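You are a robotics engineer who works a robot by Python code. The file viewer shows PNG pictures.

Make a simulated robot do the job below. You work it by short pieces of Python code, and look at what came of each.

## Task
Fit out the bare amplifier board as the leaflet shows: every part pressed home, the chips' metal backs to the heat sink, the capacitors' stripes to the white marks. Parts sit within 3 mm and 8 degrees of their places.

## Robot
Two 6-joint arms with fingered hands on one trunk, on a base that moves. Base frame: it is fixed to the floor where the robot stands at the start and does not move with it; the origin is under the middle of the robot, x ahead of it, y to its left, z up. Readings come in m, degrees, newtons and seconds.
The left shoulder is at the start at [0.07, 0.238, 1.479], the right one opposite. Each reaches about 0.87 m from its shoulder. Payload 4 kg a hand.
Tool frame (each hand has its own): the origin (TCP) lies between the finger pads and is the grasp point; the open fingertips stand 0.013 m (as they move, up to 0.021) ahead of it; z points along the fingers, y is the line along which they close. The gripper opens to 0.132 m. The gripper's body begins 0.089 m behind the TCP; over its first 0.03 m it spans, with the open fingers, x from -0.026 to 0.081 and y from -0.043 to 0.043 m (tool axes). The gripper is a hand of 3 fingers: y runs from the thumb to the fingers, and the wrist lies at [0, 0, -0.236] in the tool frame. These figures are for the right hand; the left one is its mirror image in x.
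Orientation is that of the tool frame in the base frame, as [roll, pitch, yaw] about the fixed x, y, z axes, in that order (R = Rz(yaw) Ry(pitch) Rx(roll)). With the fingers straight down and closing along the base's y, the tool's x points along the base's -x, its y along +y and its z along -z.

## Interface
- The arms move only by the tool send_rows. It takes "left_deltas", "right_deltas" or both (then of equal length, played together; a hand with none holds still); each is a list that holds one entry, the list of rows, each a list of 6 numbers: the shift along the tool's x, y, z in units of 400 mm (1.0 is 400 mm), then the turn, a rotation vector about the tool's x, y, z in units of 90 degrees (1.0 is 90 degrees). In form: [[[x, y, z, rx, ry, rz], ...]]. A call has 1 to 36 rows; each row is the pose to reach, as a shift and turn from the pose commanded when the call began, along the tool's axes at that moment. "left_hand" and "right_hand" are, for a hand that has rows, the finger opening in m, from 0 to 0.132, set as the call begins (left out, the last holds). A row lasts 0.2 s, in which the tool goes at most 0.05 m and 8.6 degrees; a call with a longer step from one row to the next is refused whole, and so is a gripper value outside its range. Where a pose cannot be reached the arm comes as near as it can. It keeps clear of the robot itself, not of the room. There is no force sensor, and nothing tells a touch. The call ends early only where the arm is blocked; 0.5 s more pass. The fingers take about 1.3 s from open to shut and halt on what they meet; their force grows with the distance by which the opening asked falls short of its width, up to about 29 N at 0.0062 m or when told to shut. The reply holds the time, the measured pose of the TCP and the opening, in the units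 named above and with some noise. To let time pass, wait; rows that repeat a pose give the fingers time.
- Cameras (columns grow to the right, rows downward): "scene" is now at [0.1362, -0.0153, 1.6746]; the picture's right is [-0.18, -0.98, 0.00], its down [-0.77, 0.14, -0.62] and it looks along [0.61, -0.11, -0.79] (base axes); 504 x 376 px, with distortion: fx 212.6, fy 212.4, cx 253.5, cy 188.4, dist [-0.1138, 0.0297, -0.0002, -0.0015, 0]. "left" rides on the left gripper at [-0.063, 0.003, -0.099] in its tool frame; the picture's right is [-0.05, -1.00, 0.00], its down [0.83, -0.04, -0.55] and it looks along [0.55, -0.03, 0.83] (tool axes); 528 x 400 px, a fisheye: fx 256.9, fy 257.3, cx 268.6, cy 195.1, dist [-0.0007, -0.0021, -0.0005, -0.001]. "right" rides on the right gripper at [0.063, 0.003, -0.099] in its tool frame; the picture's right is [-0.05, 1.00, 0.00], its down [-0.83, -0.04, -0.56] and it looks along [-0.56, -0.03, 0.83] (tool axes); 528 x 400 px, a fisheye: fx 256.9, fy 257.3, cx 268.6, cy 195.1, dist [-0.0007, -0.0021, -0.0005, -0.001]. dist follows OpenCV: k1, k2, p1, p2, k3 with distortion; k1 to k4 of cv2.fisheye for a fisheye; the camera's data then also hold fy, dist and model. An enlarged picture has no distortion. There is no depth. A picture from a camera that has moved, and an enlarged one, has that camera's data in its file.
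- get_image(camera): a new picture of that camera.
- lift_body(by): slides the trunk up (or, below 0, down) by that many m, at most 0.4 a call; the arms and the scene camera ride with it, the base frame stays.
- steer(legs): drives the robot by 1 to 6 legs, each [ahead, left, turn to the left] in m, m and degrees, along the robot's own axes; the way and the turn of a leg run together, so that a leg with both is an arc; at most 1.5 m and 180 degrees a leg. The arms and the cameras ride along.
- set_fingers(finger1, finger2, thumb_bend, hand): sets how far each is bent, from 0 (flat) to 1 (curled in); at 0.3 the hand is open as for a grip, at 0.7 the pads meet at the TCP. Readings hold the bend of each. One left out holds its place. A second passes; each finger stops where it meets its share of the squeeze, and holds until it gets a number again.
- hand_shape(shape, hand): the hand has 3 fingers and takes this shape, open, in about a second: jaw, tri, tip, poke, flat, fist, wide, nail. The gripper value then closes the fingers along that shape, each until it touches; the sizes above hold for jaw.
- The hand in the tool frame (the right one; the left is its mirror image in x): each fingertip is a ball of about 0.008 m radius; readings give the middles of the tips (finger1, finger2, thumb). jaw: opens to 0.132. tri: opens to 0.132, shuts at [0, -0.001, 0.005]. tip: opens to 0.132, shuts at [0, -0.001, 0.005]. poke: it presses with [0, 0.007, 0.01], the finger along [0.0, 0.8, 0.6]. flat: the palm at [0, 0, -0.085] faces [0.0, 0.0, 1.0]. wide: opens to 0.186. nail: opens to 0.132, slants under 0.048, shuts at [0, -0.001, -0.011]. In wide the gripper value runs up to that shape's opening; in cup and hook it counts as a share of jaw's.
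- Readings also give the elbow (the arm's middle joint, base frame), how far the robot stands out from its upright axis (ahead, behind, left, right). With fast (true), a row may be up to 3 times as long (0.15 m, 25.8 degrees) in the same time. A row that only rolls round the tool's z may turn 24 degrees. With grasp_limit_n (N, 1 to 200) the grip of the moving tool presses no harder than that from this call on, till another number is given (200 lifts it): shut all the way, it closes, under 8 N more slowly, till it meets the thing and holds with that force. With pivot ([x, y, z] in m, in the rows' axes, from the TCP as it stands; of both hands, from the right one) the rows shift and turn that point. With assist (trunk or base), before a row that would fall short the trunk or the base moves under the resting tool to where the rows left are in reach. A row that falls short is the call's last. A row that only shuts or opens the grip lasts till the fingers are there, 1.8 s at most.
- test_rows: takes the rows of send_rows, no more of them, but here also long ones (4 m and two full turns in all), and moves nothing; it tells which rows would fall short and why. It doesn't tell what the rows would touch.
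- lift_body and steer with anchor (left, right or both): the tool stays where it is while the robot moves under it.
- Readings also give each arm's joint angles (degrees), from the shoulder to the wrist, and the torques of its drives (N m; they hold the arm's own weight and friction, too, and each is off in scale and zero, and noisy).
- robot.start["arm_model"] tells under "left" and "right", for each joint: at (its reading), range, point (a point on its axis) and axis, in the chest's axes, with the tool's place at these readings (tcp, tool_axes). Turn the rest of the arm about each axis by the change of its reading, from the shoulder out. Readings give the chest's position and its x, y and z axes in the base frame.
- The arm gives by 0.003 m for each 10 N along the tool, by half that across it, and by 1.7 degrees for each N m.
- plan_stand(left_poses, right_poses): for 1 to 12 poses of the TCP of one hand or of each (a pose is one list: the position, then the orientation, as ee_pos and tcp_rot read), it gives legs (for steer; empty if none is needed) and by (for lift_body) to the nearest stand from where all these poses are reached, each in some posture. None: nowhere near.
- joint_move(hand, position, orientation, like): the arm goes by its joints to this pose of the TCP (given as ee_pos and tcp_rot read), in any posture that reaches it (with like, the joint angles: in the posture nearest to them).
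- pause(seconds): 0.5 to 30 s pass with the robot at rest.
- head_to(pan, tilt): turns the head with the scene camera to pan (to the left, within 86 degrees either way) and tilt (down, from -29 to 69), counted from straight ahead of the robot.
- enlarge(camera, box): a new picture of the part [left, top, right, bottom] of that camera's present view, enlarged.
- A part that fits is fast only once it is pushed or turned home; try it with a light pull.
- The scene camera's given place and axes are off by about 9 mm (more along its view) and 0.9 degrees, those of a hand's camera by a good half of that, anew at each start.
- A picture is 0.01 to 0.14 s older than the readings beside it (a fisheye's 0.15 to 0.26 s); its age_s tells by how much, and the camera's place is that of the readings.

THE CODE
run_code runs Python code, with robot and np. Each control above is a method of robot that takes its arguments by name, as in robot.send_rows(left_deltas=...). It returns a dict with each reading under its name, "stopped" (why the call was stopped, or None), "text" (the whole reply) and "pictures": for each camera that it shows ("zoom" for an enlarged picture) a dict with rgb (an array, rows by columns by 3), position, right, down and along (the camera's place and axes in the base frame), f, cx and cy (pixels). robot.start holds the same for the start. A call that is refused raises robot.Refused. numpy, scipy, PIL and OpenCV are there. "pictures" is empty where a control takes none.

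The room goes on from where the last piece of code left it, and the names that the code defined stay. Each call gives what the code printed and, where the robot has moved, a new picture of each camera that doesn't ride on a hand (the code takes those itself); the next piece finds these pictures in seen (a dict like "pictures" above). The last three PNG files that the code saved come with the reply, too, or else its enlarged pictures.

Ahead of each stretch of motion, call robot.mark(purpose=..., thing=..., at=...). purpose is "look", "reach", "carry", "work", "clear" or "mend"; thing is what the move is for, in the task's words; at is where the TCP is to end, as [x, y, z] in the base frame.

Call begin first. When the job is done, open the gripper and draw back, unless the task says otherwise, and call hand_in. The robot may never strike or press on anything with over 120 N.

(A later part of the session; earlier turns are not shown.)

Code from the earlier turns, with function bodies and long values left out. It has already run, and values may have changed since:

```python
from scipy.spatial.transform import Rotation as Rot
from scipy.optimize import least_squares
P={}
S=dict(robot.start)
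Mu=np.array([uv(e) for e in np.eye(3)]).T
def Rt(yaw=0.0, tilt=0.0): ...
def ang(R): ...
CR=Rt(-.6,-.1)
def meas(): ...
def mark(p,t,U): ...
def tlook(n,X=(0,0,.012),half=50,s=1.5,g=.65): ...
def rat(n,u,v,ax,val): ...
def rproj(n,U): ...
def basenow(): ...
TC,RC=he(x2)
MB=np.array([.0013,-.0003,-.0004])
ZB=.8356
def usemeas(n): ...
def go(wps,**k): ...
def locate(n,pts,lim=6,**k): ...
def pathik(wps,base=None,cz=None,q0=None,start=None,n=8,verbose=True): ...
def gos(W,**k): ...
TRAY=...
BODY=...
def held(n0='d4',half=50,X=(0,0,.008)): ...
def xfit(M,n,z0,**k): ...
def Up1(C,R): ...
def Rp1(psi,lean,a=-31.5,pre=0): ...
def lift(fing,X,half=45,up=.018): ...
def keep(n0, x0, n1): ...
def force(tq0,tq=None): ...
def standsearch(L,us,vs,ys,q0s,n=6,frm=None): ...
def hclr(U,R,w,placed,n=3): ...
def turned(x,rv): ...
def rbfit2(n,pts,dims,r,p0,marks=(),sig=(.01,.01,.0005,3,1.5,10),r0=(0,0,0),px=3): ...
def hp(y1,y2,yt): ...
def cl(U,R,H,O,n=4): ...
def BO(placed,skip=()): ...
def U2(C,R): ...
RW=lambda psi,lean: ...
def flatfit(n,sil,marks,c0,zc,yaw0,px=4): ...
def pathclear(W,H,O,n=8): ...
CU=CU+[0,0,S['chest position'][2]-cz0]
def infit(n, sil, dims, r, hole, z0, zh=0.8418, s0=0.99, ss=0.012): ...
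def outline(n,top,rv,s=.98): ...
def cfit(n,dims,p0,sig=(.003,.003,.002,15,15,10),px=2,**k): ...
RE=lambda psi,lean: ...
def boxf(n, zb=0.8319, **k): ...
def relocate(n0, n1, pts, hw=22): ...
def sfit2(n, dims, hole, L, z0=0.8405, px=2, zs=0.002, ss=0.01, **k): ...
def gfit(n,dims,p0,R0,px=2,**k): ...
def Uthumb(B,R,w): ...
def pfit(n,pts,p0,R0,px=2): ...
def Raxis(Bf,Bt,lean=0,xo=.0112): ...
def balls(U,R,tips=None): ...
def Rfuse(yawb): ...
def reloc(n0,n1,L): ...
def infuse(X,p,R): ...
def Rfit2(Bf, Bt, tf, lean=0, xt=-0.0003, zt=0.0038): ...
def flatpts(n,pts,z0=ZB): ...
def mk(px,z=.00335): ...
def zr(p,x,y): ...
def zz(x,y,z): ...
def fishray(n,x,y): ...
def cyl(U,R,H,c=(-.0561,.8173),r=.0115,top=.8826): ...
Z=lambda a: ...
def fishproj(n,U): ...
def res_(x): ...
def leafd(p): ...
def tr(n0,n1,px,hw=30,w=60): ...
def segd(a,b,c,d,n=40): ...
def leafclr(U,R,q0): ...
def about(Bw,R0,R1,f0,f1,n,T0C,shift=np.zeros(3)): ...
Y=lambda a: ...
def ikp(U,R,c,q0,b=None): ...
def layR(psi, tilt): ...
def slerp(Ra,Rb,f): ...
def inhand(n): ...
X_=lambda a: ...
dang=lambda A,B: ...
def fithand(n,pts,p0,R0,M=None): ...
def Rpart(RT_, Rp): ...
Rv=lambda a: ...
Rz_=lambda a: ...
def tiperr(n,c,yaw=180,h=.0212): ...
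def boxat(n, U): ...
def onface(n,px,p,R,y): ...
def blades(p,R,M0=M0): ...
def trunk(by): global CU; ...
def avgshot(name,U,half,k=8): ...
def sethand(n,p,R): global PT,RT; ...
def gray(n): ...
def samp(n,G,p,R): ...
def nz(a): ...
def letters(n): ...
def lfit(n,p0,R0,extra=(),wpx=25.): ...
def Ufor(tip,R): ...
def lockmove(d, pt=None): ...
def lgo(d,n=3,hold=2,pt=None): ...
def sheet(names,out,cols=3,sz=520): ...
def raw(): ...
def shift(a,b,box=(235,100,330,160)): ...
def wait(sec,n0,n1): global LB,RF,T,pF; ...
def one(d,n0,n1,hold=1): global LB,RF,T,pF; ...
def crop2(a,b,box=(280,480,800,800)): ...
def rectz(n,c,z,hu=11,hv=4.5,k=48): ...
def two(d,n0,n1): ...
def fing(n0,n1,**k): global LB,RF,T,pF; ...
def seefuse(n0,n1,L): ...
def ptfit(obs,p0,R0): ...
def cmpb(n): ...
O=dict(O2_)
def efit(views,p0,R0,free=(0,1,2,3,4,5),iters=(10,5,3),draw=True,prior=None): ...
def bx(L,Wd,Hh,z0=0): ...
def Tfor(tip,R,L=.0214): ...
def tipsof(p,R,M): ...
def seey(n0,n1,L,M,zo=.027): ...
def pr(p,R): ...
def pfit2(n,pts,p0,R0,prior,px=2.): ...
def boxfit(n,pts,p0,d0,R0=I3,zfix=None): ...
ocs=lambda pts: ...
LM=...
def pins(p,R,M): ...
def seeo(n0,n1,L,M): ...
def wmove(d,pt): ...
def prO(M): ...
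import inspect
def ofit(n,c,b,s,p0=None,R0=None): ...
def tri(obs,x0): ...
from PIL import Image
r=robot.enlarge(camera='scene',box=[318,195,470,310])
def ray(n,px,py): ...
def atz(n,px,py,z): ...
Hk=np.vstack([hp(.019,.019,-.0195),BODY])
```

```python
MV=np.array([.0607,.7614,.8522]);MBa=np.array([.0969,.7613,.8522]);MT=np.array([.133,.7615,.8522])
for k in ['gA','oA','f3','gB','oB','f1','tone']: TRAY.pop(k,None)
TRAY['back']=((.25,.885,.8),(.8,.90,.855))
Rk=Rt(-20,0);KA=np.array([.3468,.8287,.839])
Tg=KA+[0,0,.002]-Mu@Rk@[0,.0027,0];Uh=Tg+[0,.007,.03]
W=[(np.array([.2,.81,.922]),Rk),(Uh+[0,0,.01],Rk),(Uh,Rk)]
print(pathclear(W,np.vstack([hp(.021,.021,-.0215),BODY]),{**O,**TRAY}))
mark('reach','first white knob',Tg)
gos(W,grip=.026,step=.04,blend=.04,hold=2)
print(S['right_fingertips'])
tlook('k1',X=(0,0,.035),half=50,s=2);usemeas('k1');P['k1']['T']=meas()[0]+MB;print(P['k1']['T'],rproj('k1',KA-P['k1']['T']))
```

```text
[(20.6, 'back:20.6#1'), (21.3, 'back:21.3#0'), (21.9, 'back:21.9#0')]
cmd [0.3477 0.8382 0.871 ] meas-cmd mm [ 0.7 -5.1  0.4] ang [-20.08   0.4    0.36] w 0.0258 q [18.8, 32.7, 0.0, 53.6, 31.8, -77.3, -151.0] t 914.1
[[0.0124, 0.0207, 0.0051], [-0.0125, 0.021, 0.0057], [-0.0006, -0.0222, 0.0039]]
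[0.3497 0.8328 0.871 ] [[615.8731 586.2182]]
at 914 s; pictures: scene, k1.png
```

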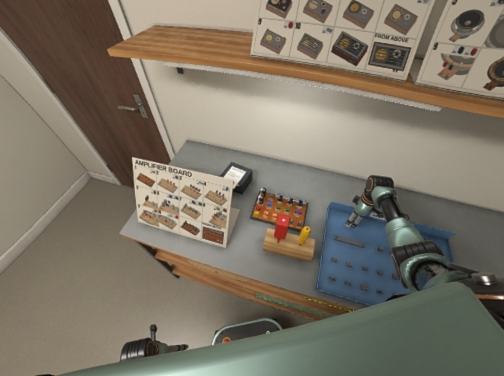

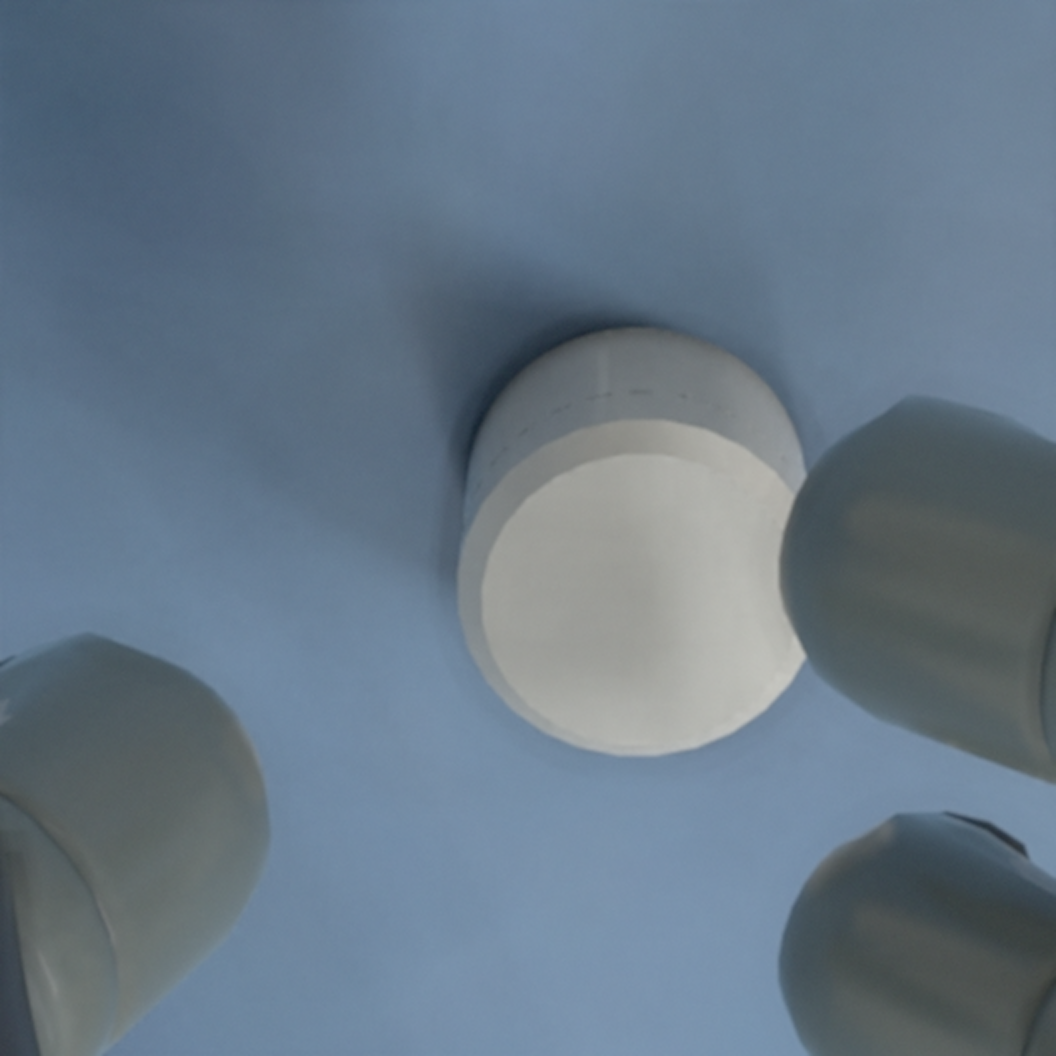

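```python
def circres(n,pts,c,ax,r):
    out=[]
    for px,py in pts:
        o,d=ray(n,px,py);X=o+d*((c-o)@ax)/(d@ax);out.append(np.linalg.norm(X-c)-r)
    return np.array(out)
top=[(482,595),(490,550),(520,503),(560,473),(600,458),(640,454),(690,460),(740,482),(500,660),(530,700),(580,732),(640,745)]
rim=[(458,585),(466,535),(495,485),(540,447),(590,425),(640,419),(700,427),(750,451),(790,487),(468,640),(500,692),(550,733),(600,752),(650,756),(700,747),(750,720),(790,678)]
bot=[(470,460),(490,410),(530,366),(580,337),(640,326),(700,339),(750,370),(785,412),(803,460)]
ez=np.array([0,0,1.])
f=lambda x:1000*np.r_[circres('k1',top,np.r_[x[:2],.8245+x[2]],ez,x[4]),circres('k1',rim,np.r_[x[:2],.8245+x[2]-x[5]],ez,x[3]),circres('k1',bot,np.r_[x[:2],.8245],ez,x[3])]
s=least_squares(f,[.347,.829,.0145,.01,.008,.0015],x_scale=.001);print(s.x,np.sqrt((s.fun**2).mean()))
```

```text
[0.3462 0.8274 0.0167 0.011  0.0094 0.0013] 0.08055838623132143
at 914 s; pictures: none, as the robot has not moved
```

```python
KR,KH,KF,KC=.011,.0167,.0094,.0013
KA=np.array([s.x[0],s.x[1],.8245+KH]);Tg=np.r_[KA[:2],.8418]-Mu@Rk@[0,.0022,0];d=Tg-P['k1']['T'];print(Tg,d)
gos([(CU+d*[1,1,.4],CR),(CU+d,CR)],n=3,blend=.004,hold=2)
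def knobdraw(n,top,ax=ez,out=None):
    from PIL import Image,ImageDraw
    im=Image.open(n+'.png').convert('RGB');D=ImageDraw.Draw(im);a=np.linspace(0,2*np.pi,37);e1=np.cross(ax,[0,1,0]);e1/=np.linalg.norm(e1);e2=np.cross(ax,e1)
    for h,r in ((0,KF),(KC,KR),(KH,KR)):
        for x,y in rproj(n,top-ax*h+r*(np.outer(np.cos(a),e1)+np.outer(np.sin(a),e2))-P[n]['T']): D.ellipse([x-2,y-2,x+2,y+2],fill=(0,255,0))
    im.save(out or n+'.png')
tlook('k2',X=(0,0,.012),half=50,s=2);usemeas('k2');P['k2']['T']=meas()[0]+MB;print(P['k2']['T']-Tg);knobdraw('k2',KA)
```

```text
[0.347  0.8294 0.8418] [-0.0028 -0.0034 -0.0292]
cmd [0.345  0.8348 0.8418] meas-cmd mm [ 1.7 -5.8 -1.8] ang [-20.     0.35   0.41] w 0.026 q [21.1, 30.2, 0.0, 45.7, 29.9, -71.7, -153.6] t 915.2
[ 0.001  -0.0007 -0.0022]
at 915 s; pictures: scene, k2.png
```

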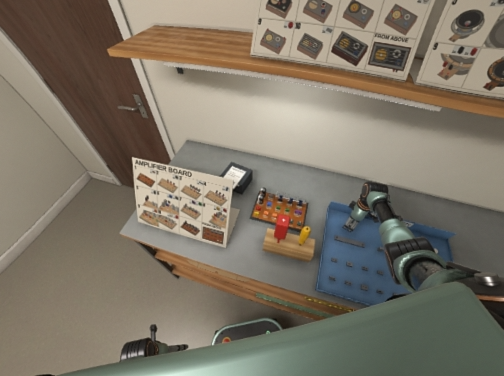

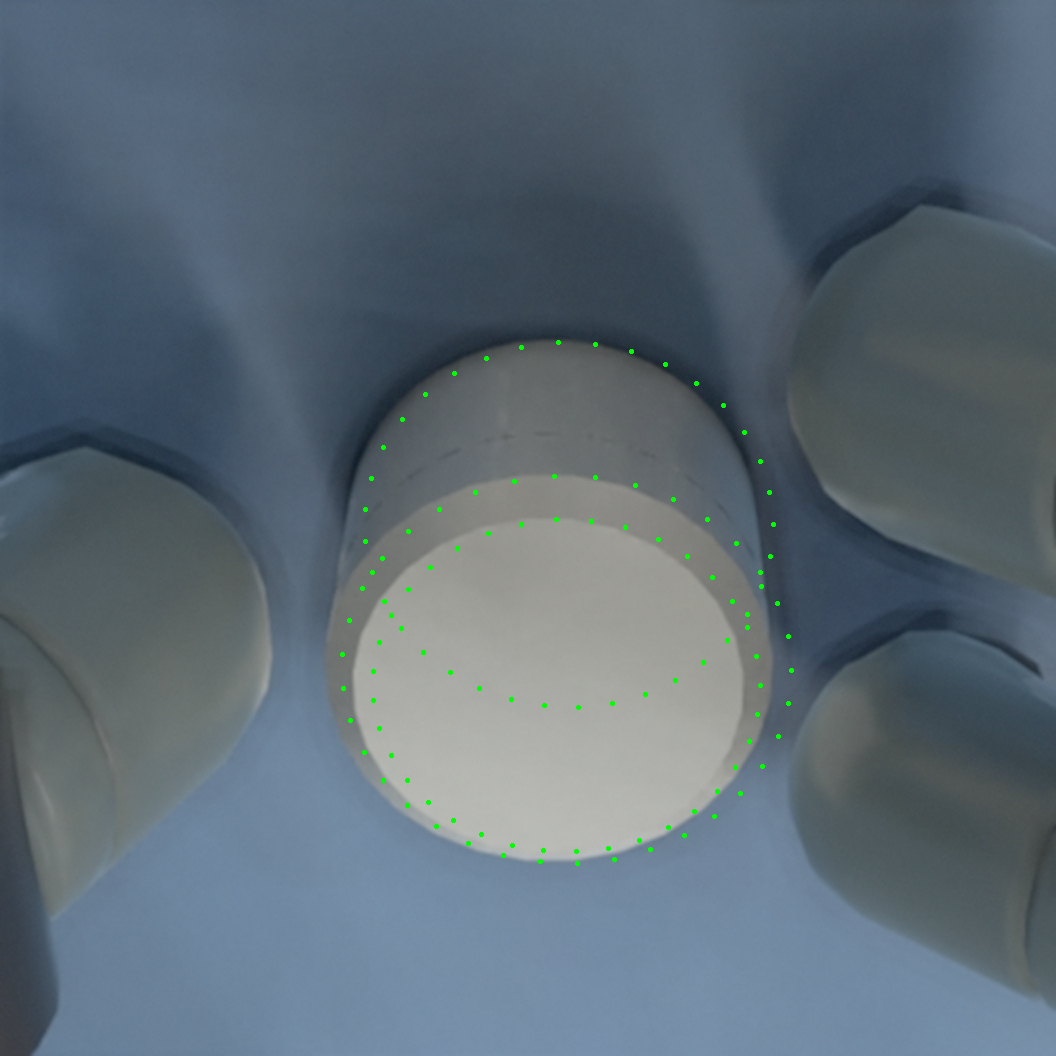

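```python
gos([(CU+[-.0005,0,.0018],CR)],n=1,hold=3,grip=.011,limit=200)
print(S['right_fingertips'],S['right_bend'])
tlook('k3',X=(0,0,.012),half=50,s=2);usemeas('k3');P['k3']['T']=meas()[0]+MB;print(P['k3']['T']-Tg)
```

```text
cmd [0.3445 0.8348 0.8436] meas-cmd mm [ 0.5 -6.3 -1.6] ang [-20.05   0.31   0.34] w 0.0149 q [20.7, 30.3, 0.0, 46.6, 29.9, -72.2, -153.2] t 916.5
[[0.0116, 0.0143, 0.0056], [-0.0125, 0.0138, 0.005], [0.0002, -0.0133, 0.004]] [0.67, 0.66, 0.66]
[-0.0007 -0.0012 -0.0002]
at 916 s; pictures: scene, k3.png
```

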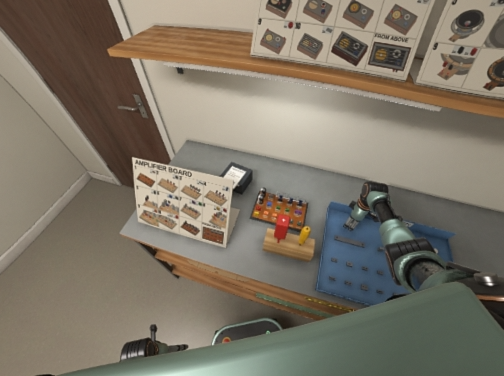

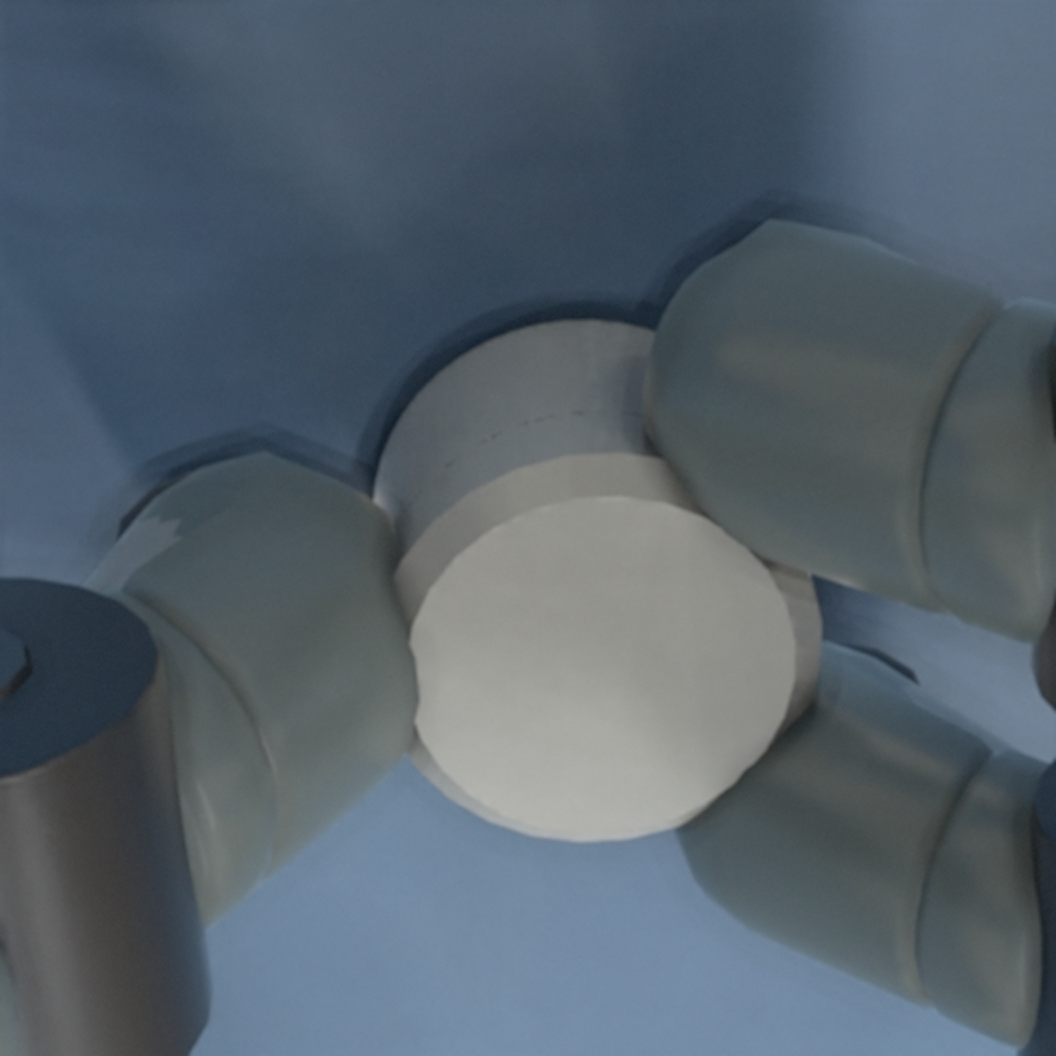

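```python
mark('carry','first white knob',MBa+[0,0,.02])
gos([(CU+[-.004,-.001,.03],CR)],n=3,hold=2)
print(S['right_fingertips'],S['right_bend'])
tlook('k4',X=(0,0,.012),half=50,s=2);usemeas('k4');P['k4']['T']=meas()[0]+MB
```

```text
cmd [0.3405 0.8338 0.8736] meas-cmd mm [ 1.5 -4.9  0.2] ang [-20.08   0.43   0.38] w 0.0147 q [17.5, 32.5, 0.0, 56.4, 31.7, -78.3, -149.5] t 917.6
[[0.0121, 0.0132, 0.0041], [-0.0125, 0.0138, 0.005], [0.0002, -0.0133, 0.004]] [0.67, 0.67, 0.66]
at 918 s; pictures: scene, k4.png
```

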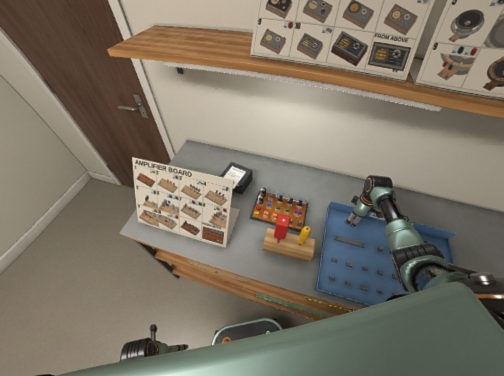

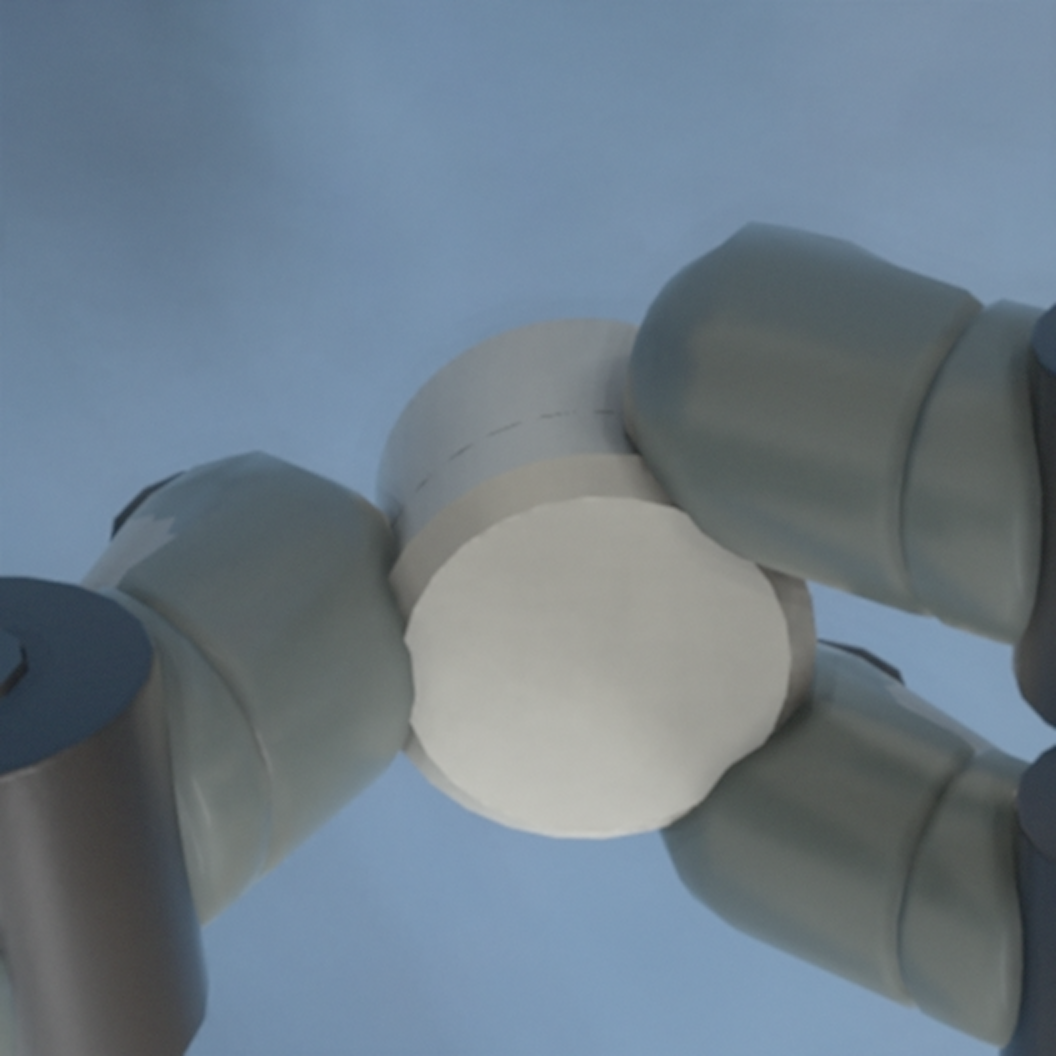

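```python
def kfit(n,top,rim,bot,c0,w=1.):
    def axis(x): a=np.array([x[3],x[4],1.]);return a/np.linalg.norm(a)
    def f(x):
        a=axis(x);c=x[:3];return 1000*np.r_[circres(n,top,c,a,KF),circres(n,rim,c-a*KC,a,KR),circres(n,bot,c-a*KH,a,KR)]
    s=least_squares(f,np.r_[c0,0,0],x_scale=[.001]*3+[.02]*2);a=axis(s.x)
    C=np.linalg.inv(s.jac.T@s.jac)*(s.fun**2).mean();print(n,'top',s.x[:3],'axis',a.round(3),'rms mm',np.sqrt((s.fun**2).mean()).round(3),'sd',(np.sqrt(np.diag(C))*[1e3,1e3,1e3,57,57]).round(2));return s.x[:3],a
def ksethand(n,c,a):
    global KP,KAx
    A=Mu@P[n]['CR'];KP=A.T@(c-P[n]['T']);KAx=A.T@a;print('in tool',KP,KAx.round(3))
def kin(n):
    A=Mu@P[n]['CR'];return P[n]['T']+A@KP,A@KAx
top=[(412,620),(440,565),(480,532),(530,508),(595,497),(660,504),(770,585),(790,650),(778,715),(650,827),(420,735),(460,785),(510,818)]
rim=[(392,572),(420,533),(470,492),(520,466),(595,453),(630,455),(805,585),(816,640),(408,752),(450,797),(500,825),(580,839),(640,833)]
bot=[(377,490),(390,435),(420,392),(470,350),(520,328),(580,318),(630,323)]
c,a=kfit('k4',top,rim,bot,P['k4']['T']);ksethand('k4',c,a);knobdraw('k4',c,a)
```

```text
k4 top [0.3417 0.8256 0.8744] axis [-0.031 -0.042  0.999] rms mm 0.108 sd [0.11 0.06 0.22 0.19 0.32]
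in tool [-0.0004  0.0034 -0.0009] [-0.022  0.044 -0.999]
at 918 s; pictures: k4.png
```

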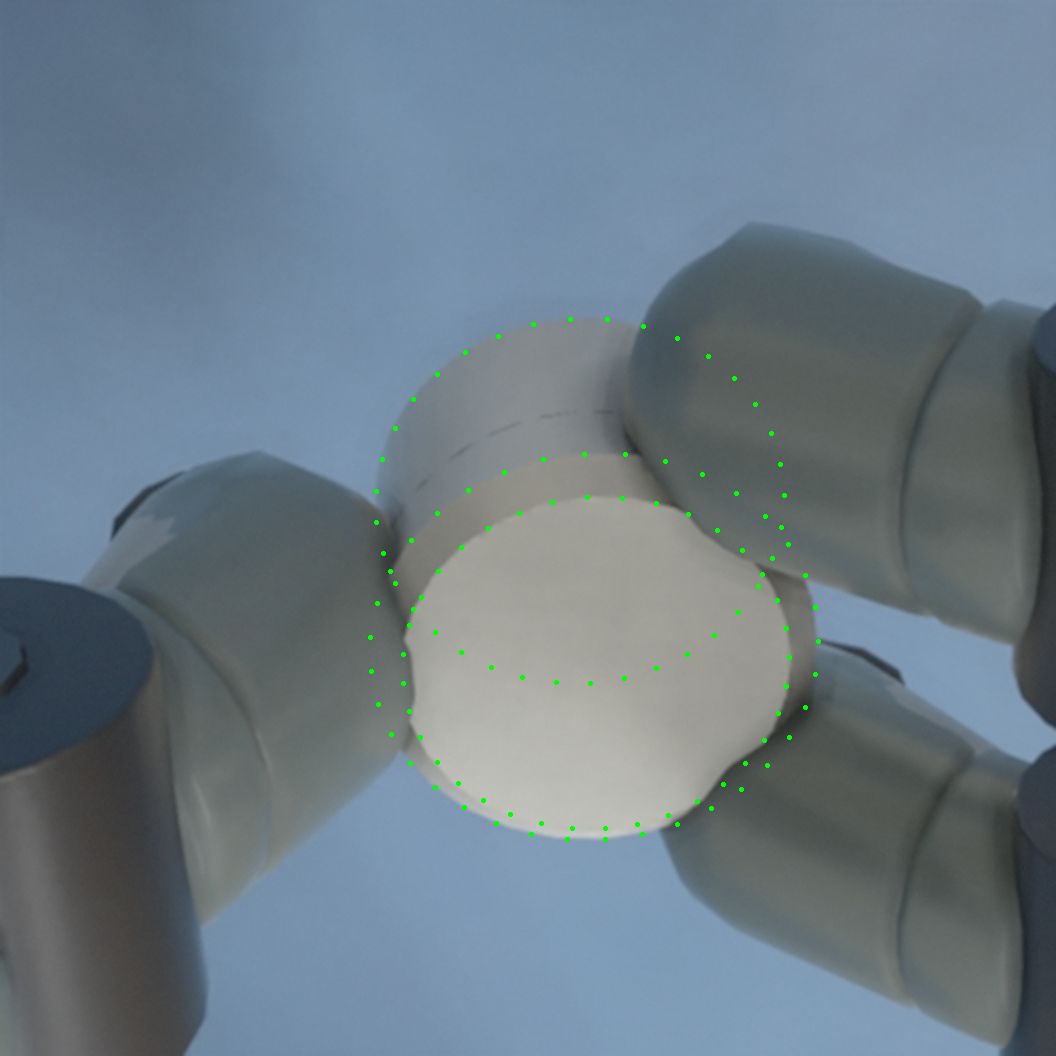

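```python
def kR(yaw):
    R0=Rt(yaw,0);a=Mu@R0@KAx;v=np.cross(a,ez);Q=Rot.from_rotvec(v/np.linalg.norm(v)*np.arcsin(np.linalg.norm(v))).as_matrix();return Mu.T@Q@Mu@R0
def kT(bottom,R): A=Mu@R;return np.array(bottom)-(A@KP-A@KAx*KH)
Rg=kR(-10);print(ang(Rg),Mu@Rg@KAx)
Th=kT(MBa+[0,0,.007],Rg);print(Th)
Uh=Th-[.002,-.007,0]
Hk=np.vstack([hp(.0135,.0135,-.0135),BODY]);Ho=np.vstack([hp(.0195,.0195,-.020),BODY])
Ob={k:v for k,v in O.items() if k not in('BASS','potBASS')}
for Hh in (Hk,Ho): print(cl(Th+[0,0,-.0166],Rg,Hh,Ob,3))
W=[(np.array([.2,.80,.915]),Rg),(Uh+[0.004,0,.025],Rg),(Uh,Rg)]
print(pathclear(W,Hk,{**O,**TRAY}))
mark('carry','first white knob',Th+[0,0,-.012])
gos(W,step=.04,blend=.03,hold=2);tq0=np.array(S['right_joint torques'])
tlook('k5',X=(0,0,.022),half=70,s=2);usemeas('k5');P['k5']['T']=meas()[0]+MB;print(P['k5']['T']-Th)
LM.update(Ta=(.0993,.7996,ZB),Tb=(.1333,.7997,ZB),Tc=(.1333,.8116,ZB),F2b=(.0801,.7985,ZB),F2c=(.0801,.8122,ZB),F2a=(.0567,.7985,ZB))
ZP=.8426
for nm,M in (('V',MV),('B',MBa),('T',MT)):
    for k,dd in zip('abcd',[(-1,-1),(1,-1),(1,1),(-1,1)]): LM['p'+nm+k]=(M[0]+dd[0]*.00795,M[1]+dd[1]*.00795,ZP)
    LM['s'+nm]=tuple(M)
def lms(n):
    for k in LM:
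        x=rproj(n,np.array(LM[k])-P[n]['T'])[0]
        if (x>0).all() and (x<1056).all(): print(k,x.round(0),end='; ')
lms('k5')
```

```text
[-9.998  -2.4091  1.486 ] [ 0. -0.  1.]
[0.0978 0.7645 0.8748]
TONE:4.4#8 board:9.6#0 potVOL:12.8#42
TONE:-0.7#6 board:9.3#0 potVOL:13.3#42
[(8.2, 'TONE:8.2#2'), (9.9, 'TONE:9.9#1'), (11.6, 'TONE:11.6#1')]
cmd [0.0958 0.7715 0.8748] meas-cmd mm [ 1.3 -7.5  0.6] ang [-10.2   -2.36   1.73] w 0.0146 q [22.1, 5.3, 0.0, 64.2, 7.7, -87.3, -144.1] t 920.0
[ 0.0006 -0.0008  0.0002]
O2b [763. 979.]; O2c [ 605. 1011.]; Ta [131. 543.]; F2b [213. 714.]; F2c [ 79. 744.]; F2a [288. 898.]; pVa [726. 879.]; pVb [697. 751.]; pVc [535. 786.]; pVd [571. 911.]; sV [640. 893.]; pBa [657. 565.]; pBb [620. 399.]; pBc [436. 443.]; pBd [483. 604.]; sB [554. 556.]; pTa [564. 159.]; pTd [365. 208.]; sT [435. 111.];
at 920 s; pictures: scene, k5.png
```

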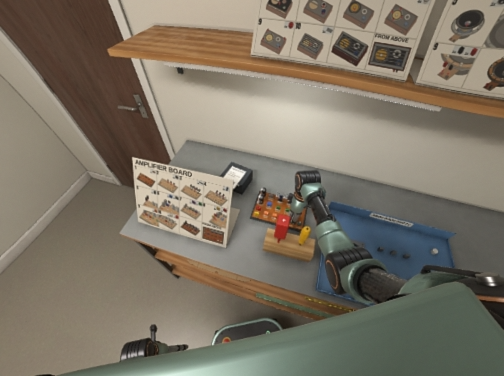

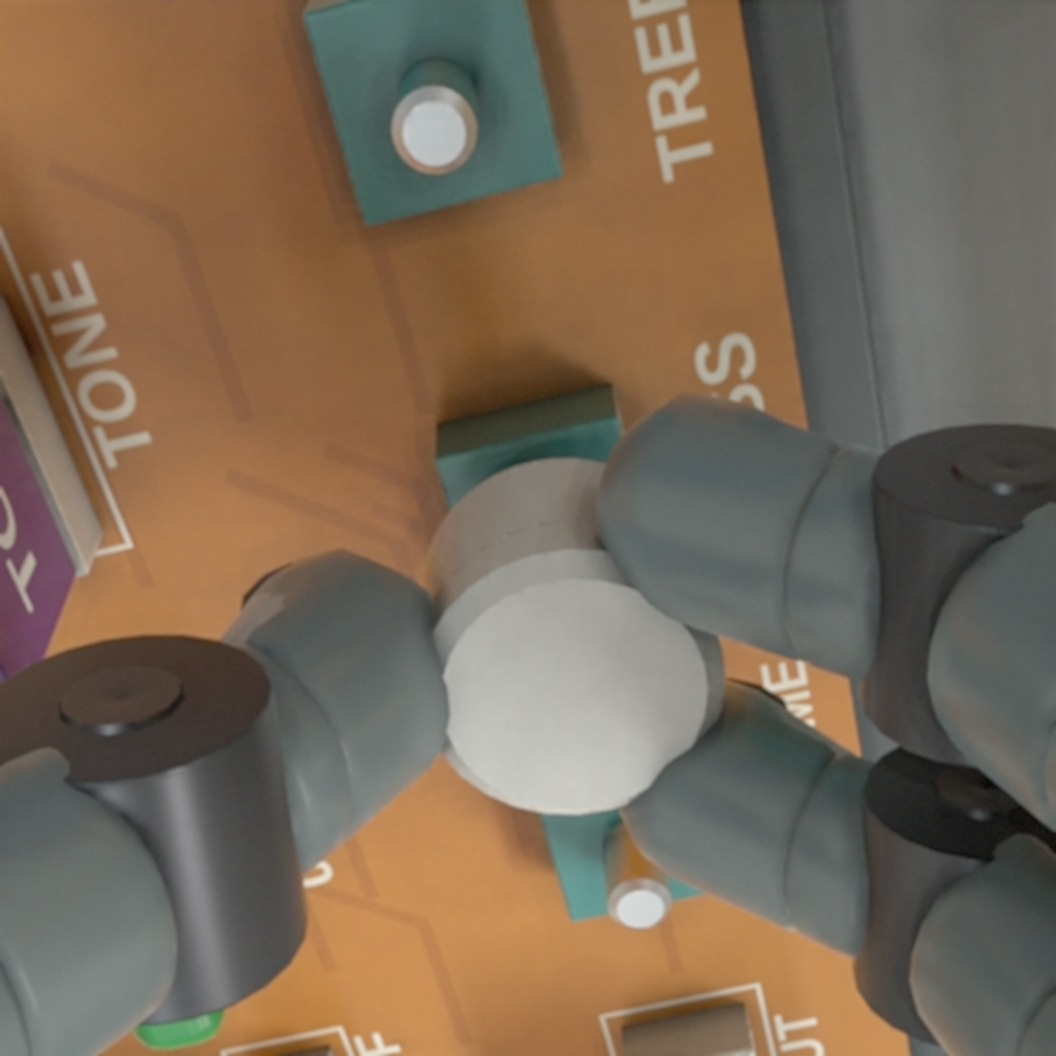

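```python
L5=[(LM['pTa'],(562,178)),(LM['pTd'],(365,225)),(LM['sT'],(434,133)),(LM['pBb'],(618,416)),(LM['pBc'],(437,459)),(LM['pVd'],(572,920)),(LM['sV'],(639,908))]
Lb=[(LM['O2b'],(759,985)),(LM['O2c'],(603,1018)),(LM['Ta'],(131,547))]
T5=locate('k5',L5);print((rproj('k5',np.array([a for a,b in L5+Lb])-T5)-[b for a,b in L5+Lb]).round(0).tolist())
def kerr(n,M):
    c,a=kin(n);e=(c-a*KH-M)*1000;print('knob bottom minus shaft top',e.round(2),'axis deg',np.degrees(a[:2]).round(1));return e/1000
e=kerr('k5',MBa);knobdraw('k5',*kin('k5'))
```

```text
k5 TCP in board frame [0.0998 0.7634 0.875 ] minus reading [ 1.4 -0.4 -0. ] minus cmd [ 4.  -8.2  0.2] rms 1.3
[[0.0, -0.0], [0.0, 2.0], [1.0, -1.0], [1.0, -0.0], [-1.0, -0.0], [-1.0, 3.0], [0.0, -3.0], [2.0, 4.0], [1.0, 2.0], [1.0, 10.0]]
knob bottom minus shaft top [ 1.95 -1.15  7.2 ] axis deg [ 0.2 -0.1]
at 920 s; pictures: k5.png
```

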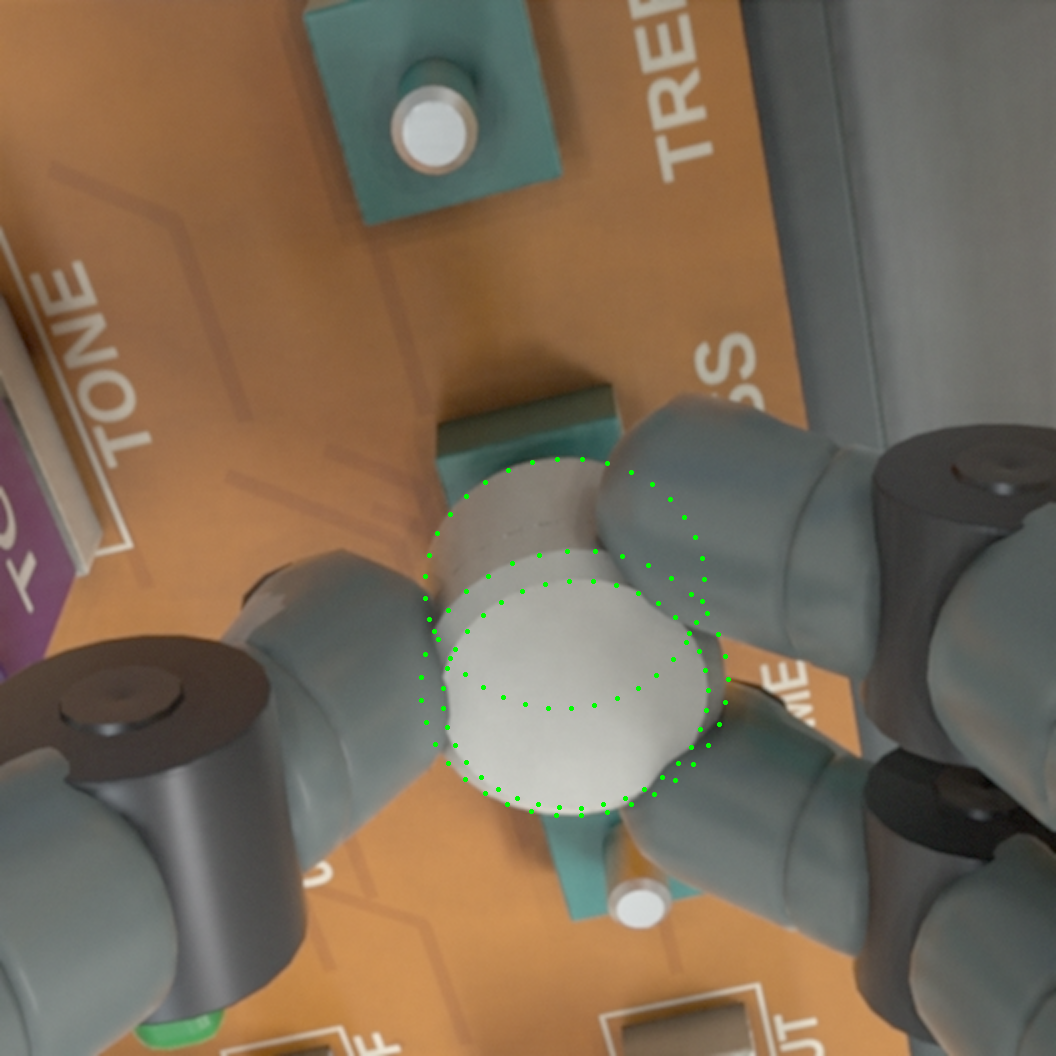

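```python
top3=[(414,625),(440,570),(480,535),(530,508),(600,496),(670,504),(770,575),(795,650),(782,718),(660,829),(425,745),(465,790),(515,822)]
rim3=[(396,575),(424,533),(474,492),(524,466),(600,453),(650,456),(812,585),(822,640),(412,757),(452,798),(505,827),(585,842),(650,834)]
bot3=[(375,490),(389,435),(420,391),(470,350),(520,329),(580,319),(640,326)]
c3,a3=kfit('k3',top3,rim3,bot3,P['k3']['T']);A=Mu@P['k3']['CR'];print(A.T@(c3-P['k3']['T']),A.T@a3)
tlook('k5z',X=(0,0,.012),half=50,s=2);usemeas('k5z');P['k5z']['T']=T5.copy();P['k5z']['CR']=P['k5']['CR'];knobdraw('k5z',*kin('k5z'))
```

```text
k3 top [0.345  0.8248 0.8433] axis [-0.031 -0.058  0.998] rms mm 0.123 sd [0.12 0.06 0.24 0.22 0.37]
[-0.      0.0036 -0.0017] [-0.016   0.0608 -0.998 ]
at 920 s; pictures: k5z.png
```

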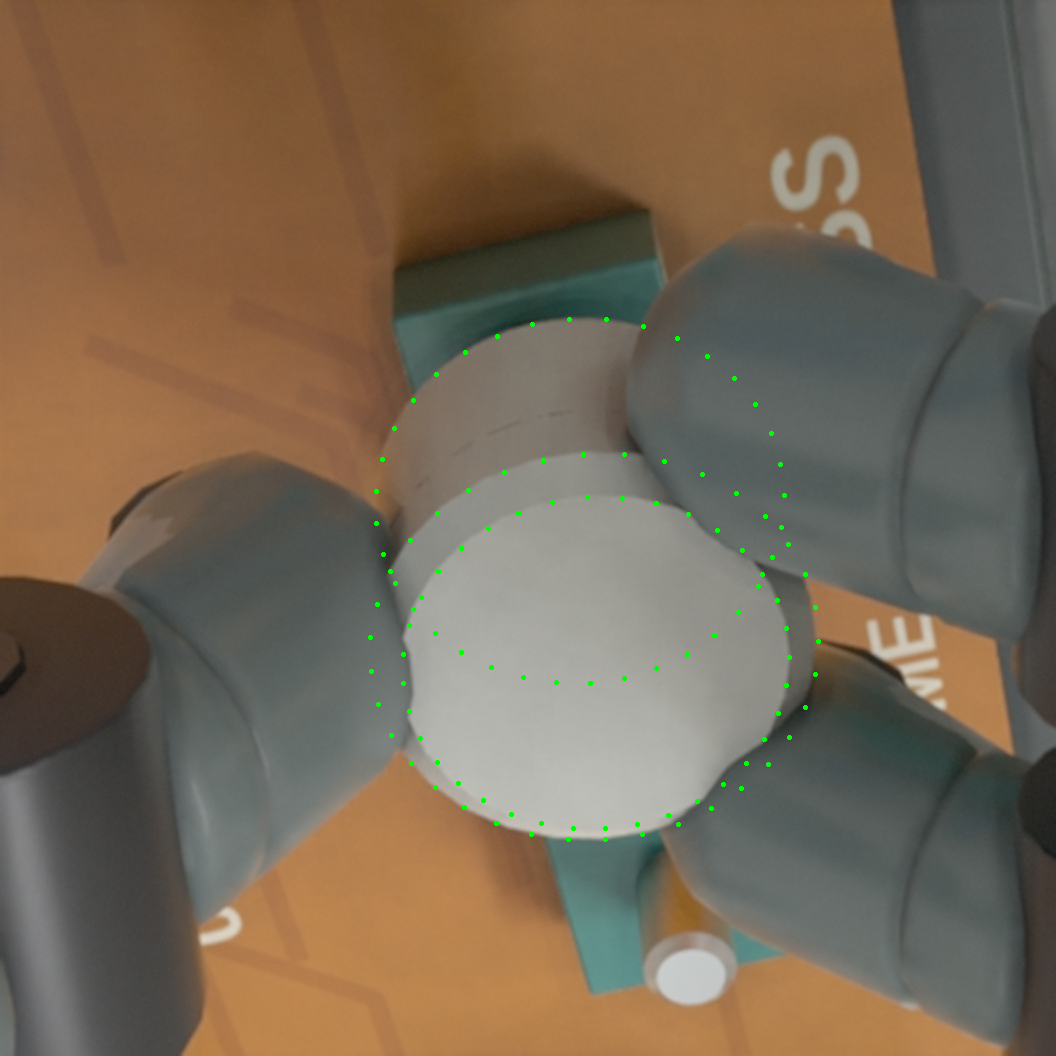

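```python
def seek(n0,n1,L,M):
    tlook(n1,X=(0,0,.022),half=70,s=2);usemeas(n1);T,L1=reloc(n0,n1,L);e=kerr(n1,M)
    m=n1+'z';tlook(m,X=(0,0,.012),half=50,s=2);usemeas(m);P[m]['T']=T.copy();P[m]['CR']=P[n1]['CR'];knobdraw(m,*kin(m));print('F',force(tq0),S['right_fingertips']);return T,L1,e
gos([(CU+[-.002,.0011,-.005],CR)],n=2,hold=2)
T6,L6,e=seek('k5','k6',L5,MBa)
```

```text
cmd [0.0938 0.7726 0.8698] meas-cmd mm [ 2.1 -5.7  1.4] ang [-10.17  -2.32   1.87] w 0.0146 q [22.8, 5.2, 0.0, 62.5, 7.6, -86.4, -144.3] t 920.9
4 marks [(np.int64(585), np.int64(168)), (np.int64(641), np.int64(416)), (np.int64(590), np.int64(933)), (np.int64(661), np.int64(922))]
k6 TCP in board frame [0.0983 0.7653 0.8703] minus reading [ 1.2 -1.3 -0.5] minus cmd [ 4.5 -7.3  0.5] rms 1.6
knob bottom minus shaft top [0.41 0.79 2.52] axis deg [ 0.4 -0.1]
F [-0.5  0.1 -0.6] [[0.0121, 0.0132, 0.0041], [-0.0125, 0.0138, 0.005], [0.0002, -0.0133, 0.004]]
at 921 s; pictures: scene, k6.png, k6z.png
```

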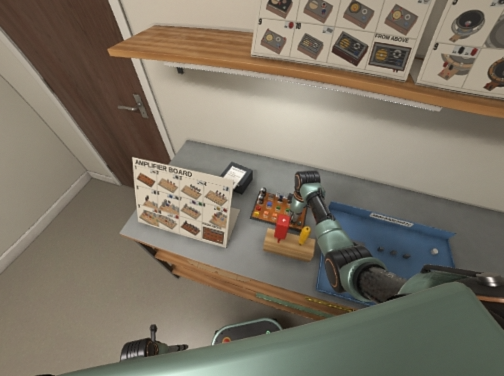

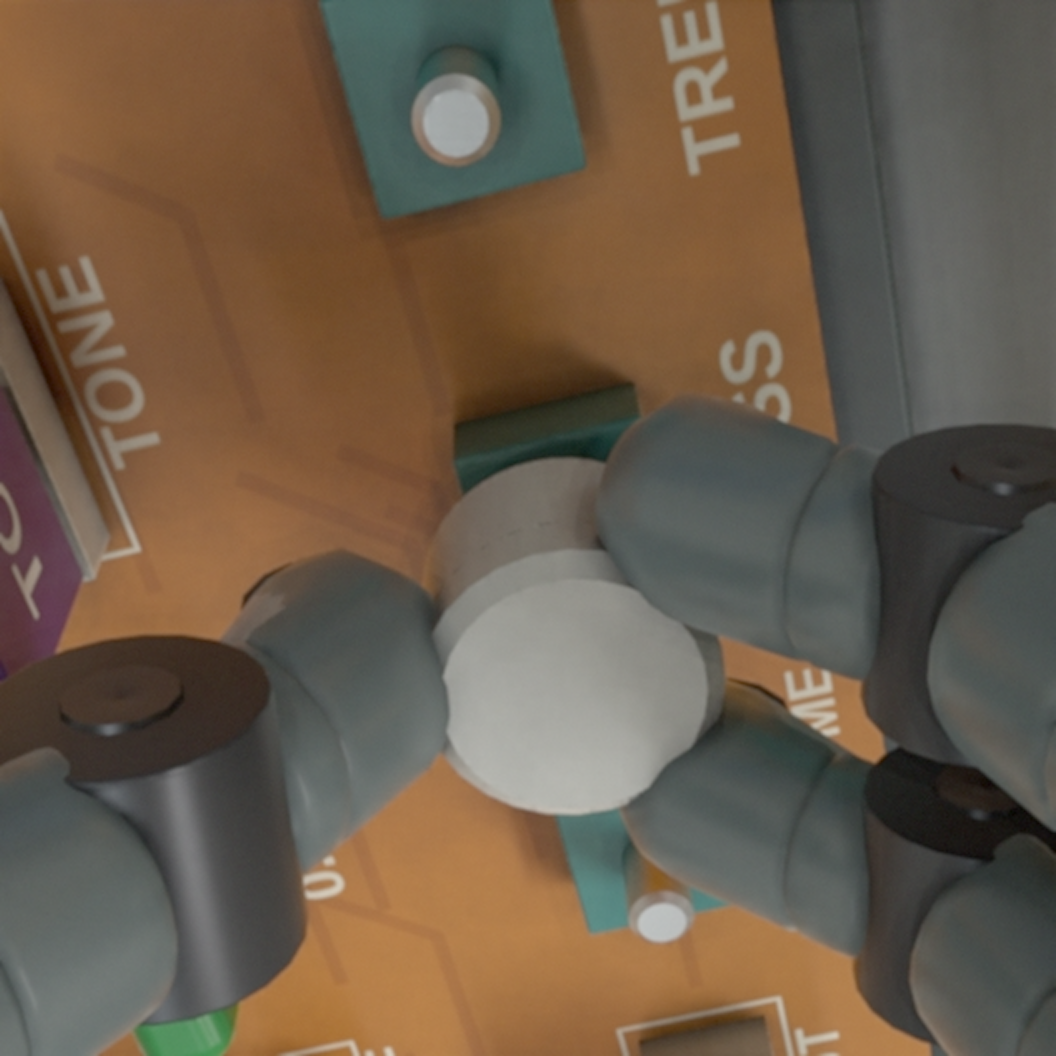

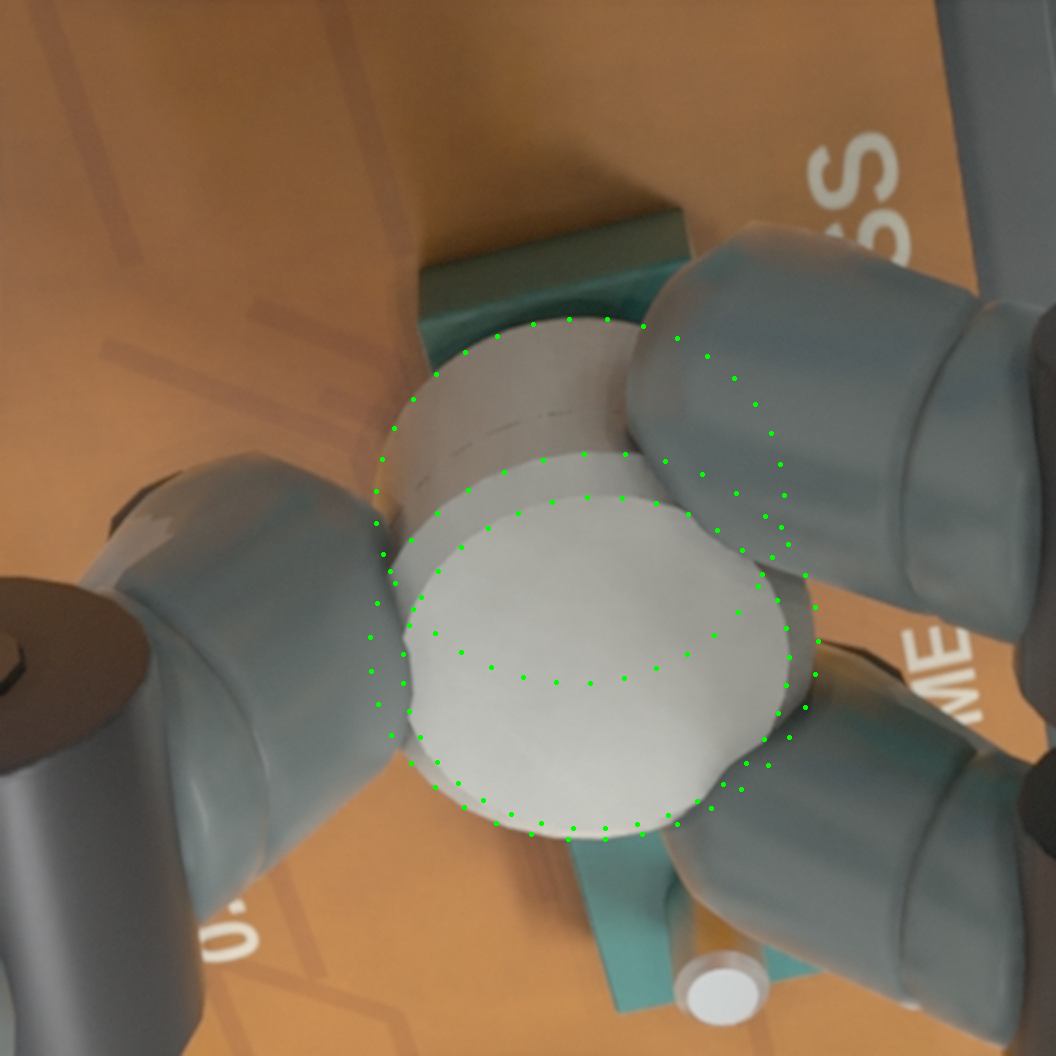

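```python
L6=[(LM['pTa'],(585,168)),(LM['pTd'],(384,219)),(LM['sT'],(456,122)),(LM['pBb'],(641,416)),(LM['pBc'],(455,461)),(LM['pVd'],(590,933)),(LM['sV'],(661,922))]
mark('work','first white knob',T6+[0,0,-.012])
gos([(CU+[-.0003,-.0007,-.002],CR),(CU+[-.0003,-.0007,-.006],CR)],n=3,blend=0,hold=2)
T7,L7,e=seek('k6','k7',L6,MBa)
```

```text
cmd [0.0935 0.7719 0.8638] meas-cmd mm [ 2.4 -7.1  0.9] ang [-10.07  -2.36   1.87] w 0.0136 q [22.8, 5.0, 0.0, 61.2, 7.4, -85.1, -144.4] t 922.3
6 marks [(np.int64(358), np.int64(248)), (np.int64(471), np.int64(136)), (np.int64(624), np.int64(429)), (np.int64(434), np.int64(473)), (np.int64(577), np.int64(978)), (np.int64(650), np.int64(971))]
k7 TCP in board frame [0.0975 0.7645 0.8638] minus reading [ 0.3 -0.  -0.5] minus cmd [ 4.  -7.4  0. ] rms 12.1
Traceback (most recent call last):
  File "code683", line 2, in seek
    tlook(n1,X=(0,0,.022),half=70,s=2);usemeas(n1);T,L1=reloc(n0,n1,L);e=kerr(n1,M)
                                                        ~~~~~^^^^^^^^^
  File "code391", line 2, in reloc
    P[n1]['T']=meas()[0]+MB;T,L1=relocate(n0,n1,L);P[n1]['T']=T;return T,L1
                                 ~~~~~~~~^^^^^^^^^
  File "code358", line 13, in relocate
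    print(len(out),'marks',[o[1] for o in out]);return locate(n1,out),out
                                                       ~~~~~~^^^^^^^^
  File "code89", line 5, in locate
    assert e<lim,('bad fit',(rproj(n,M-T)-I).round(0));return T
           ^^^^^
AssertionError: ('bad fit', array([[  7., -10.],
       [-30.,  -0.],
       [ 13.,  12.],
       [  6.,  13.],
       [  4.,  -4.],
       [  6., -11.]]))
at 922 s; pictures: scene, k7.png
```

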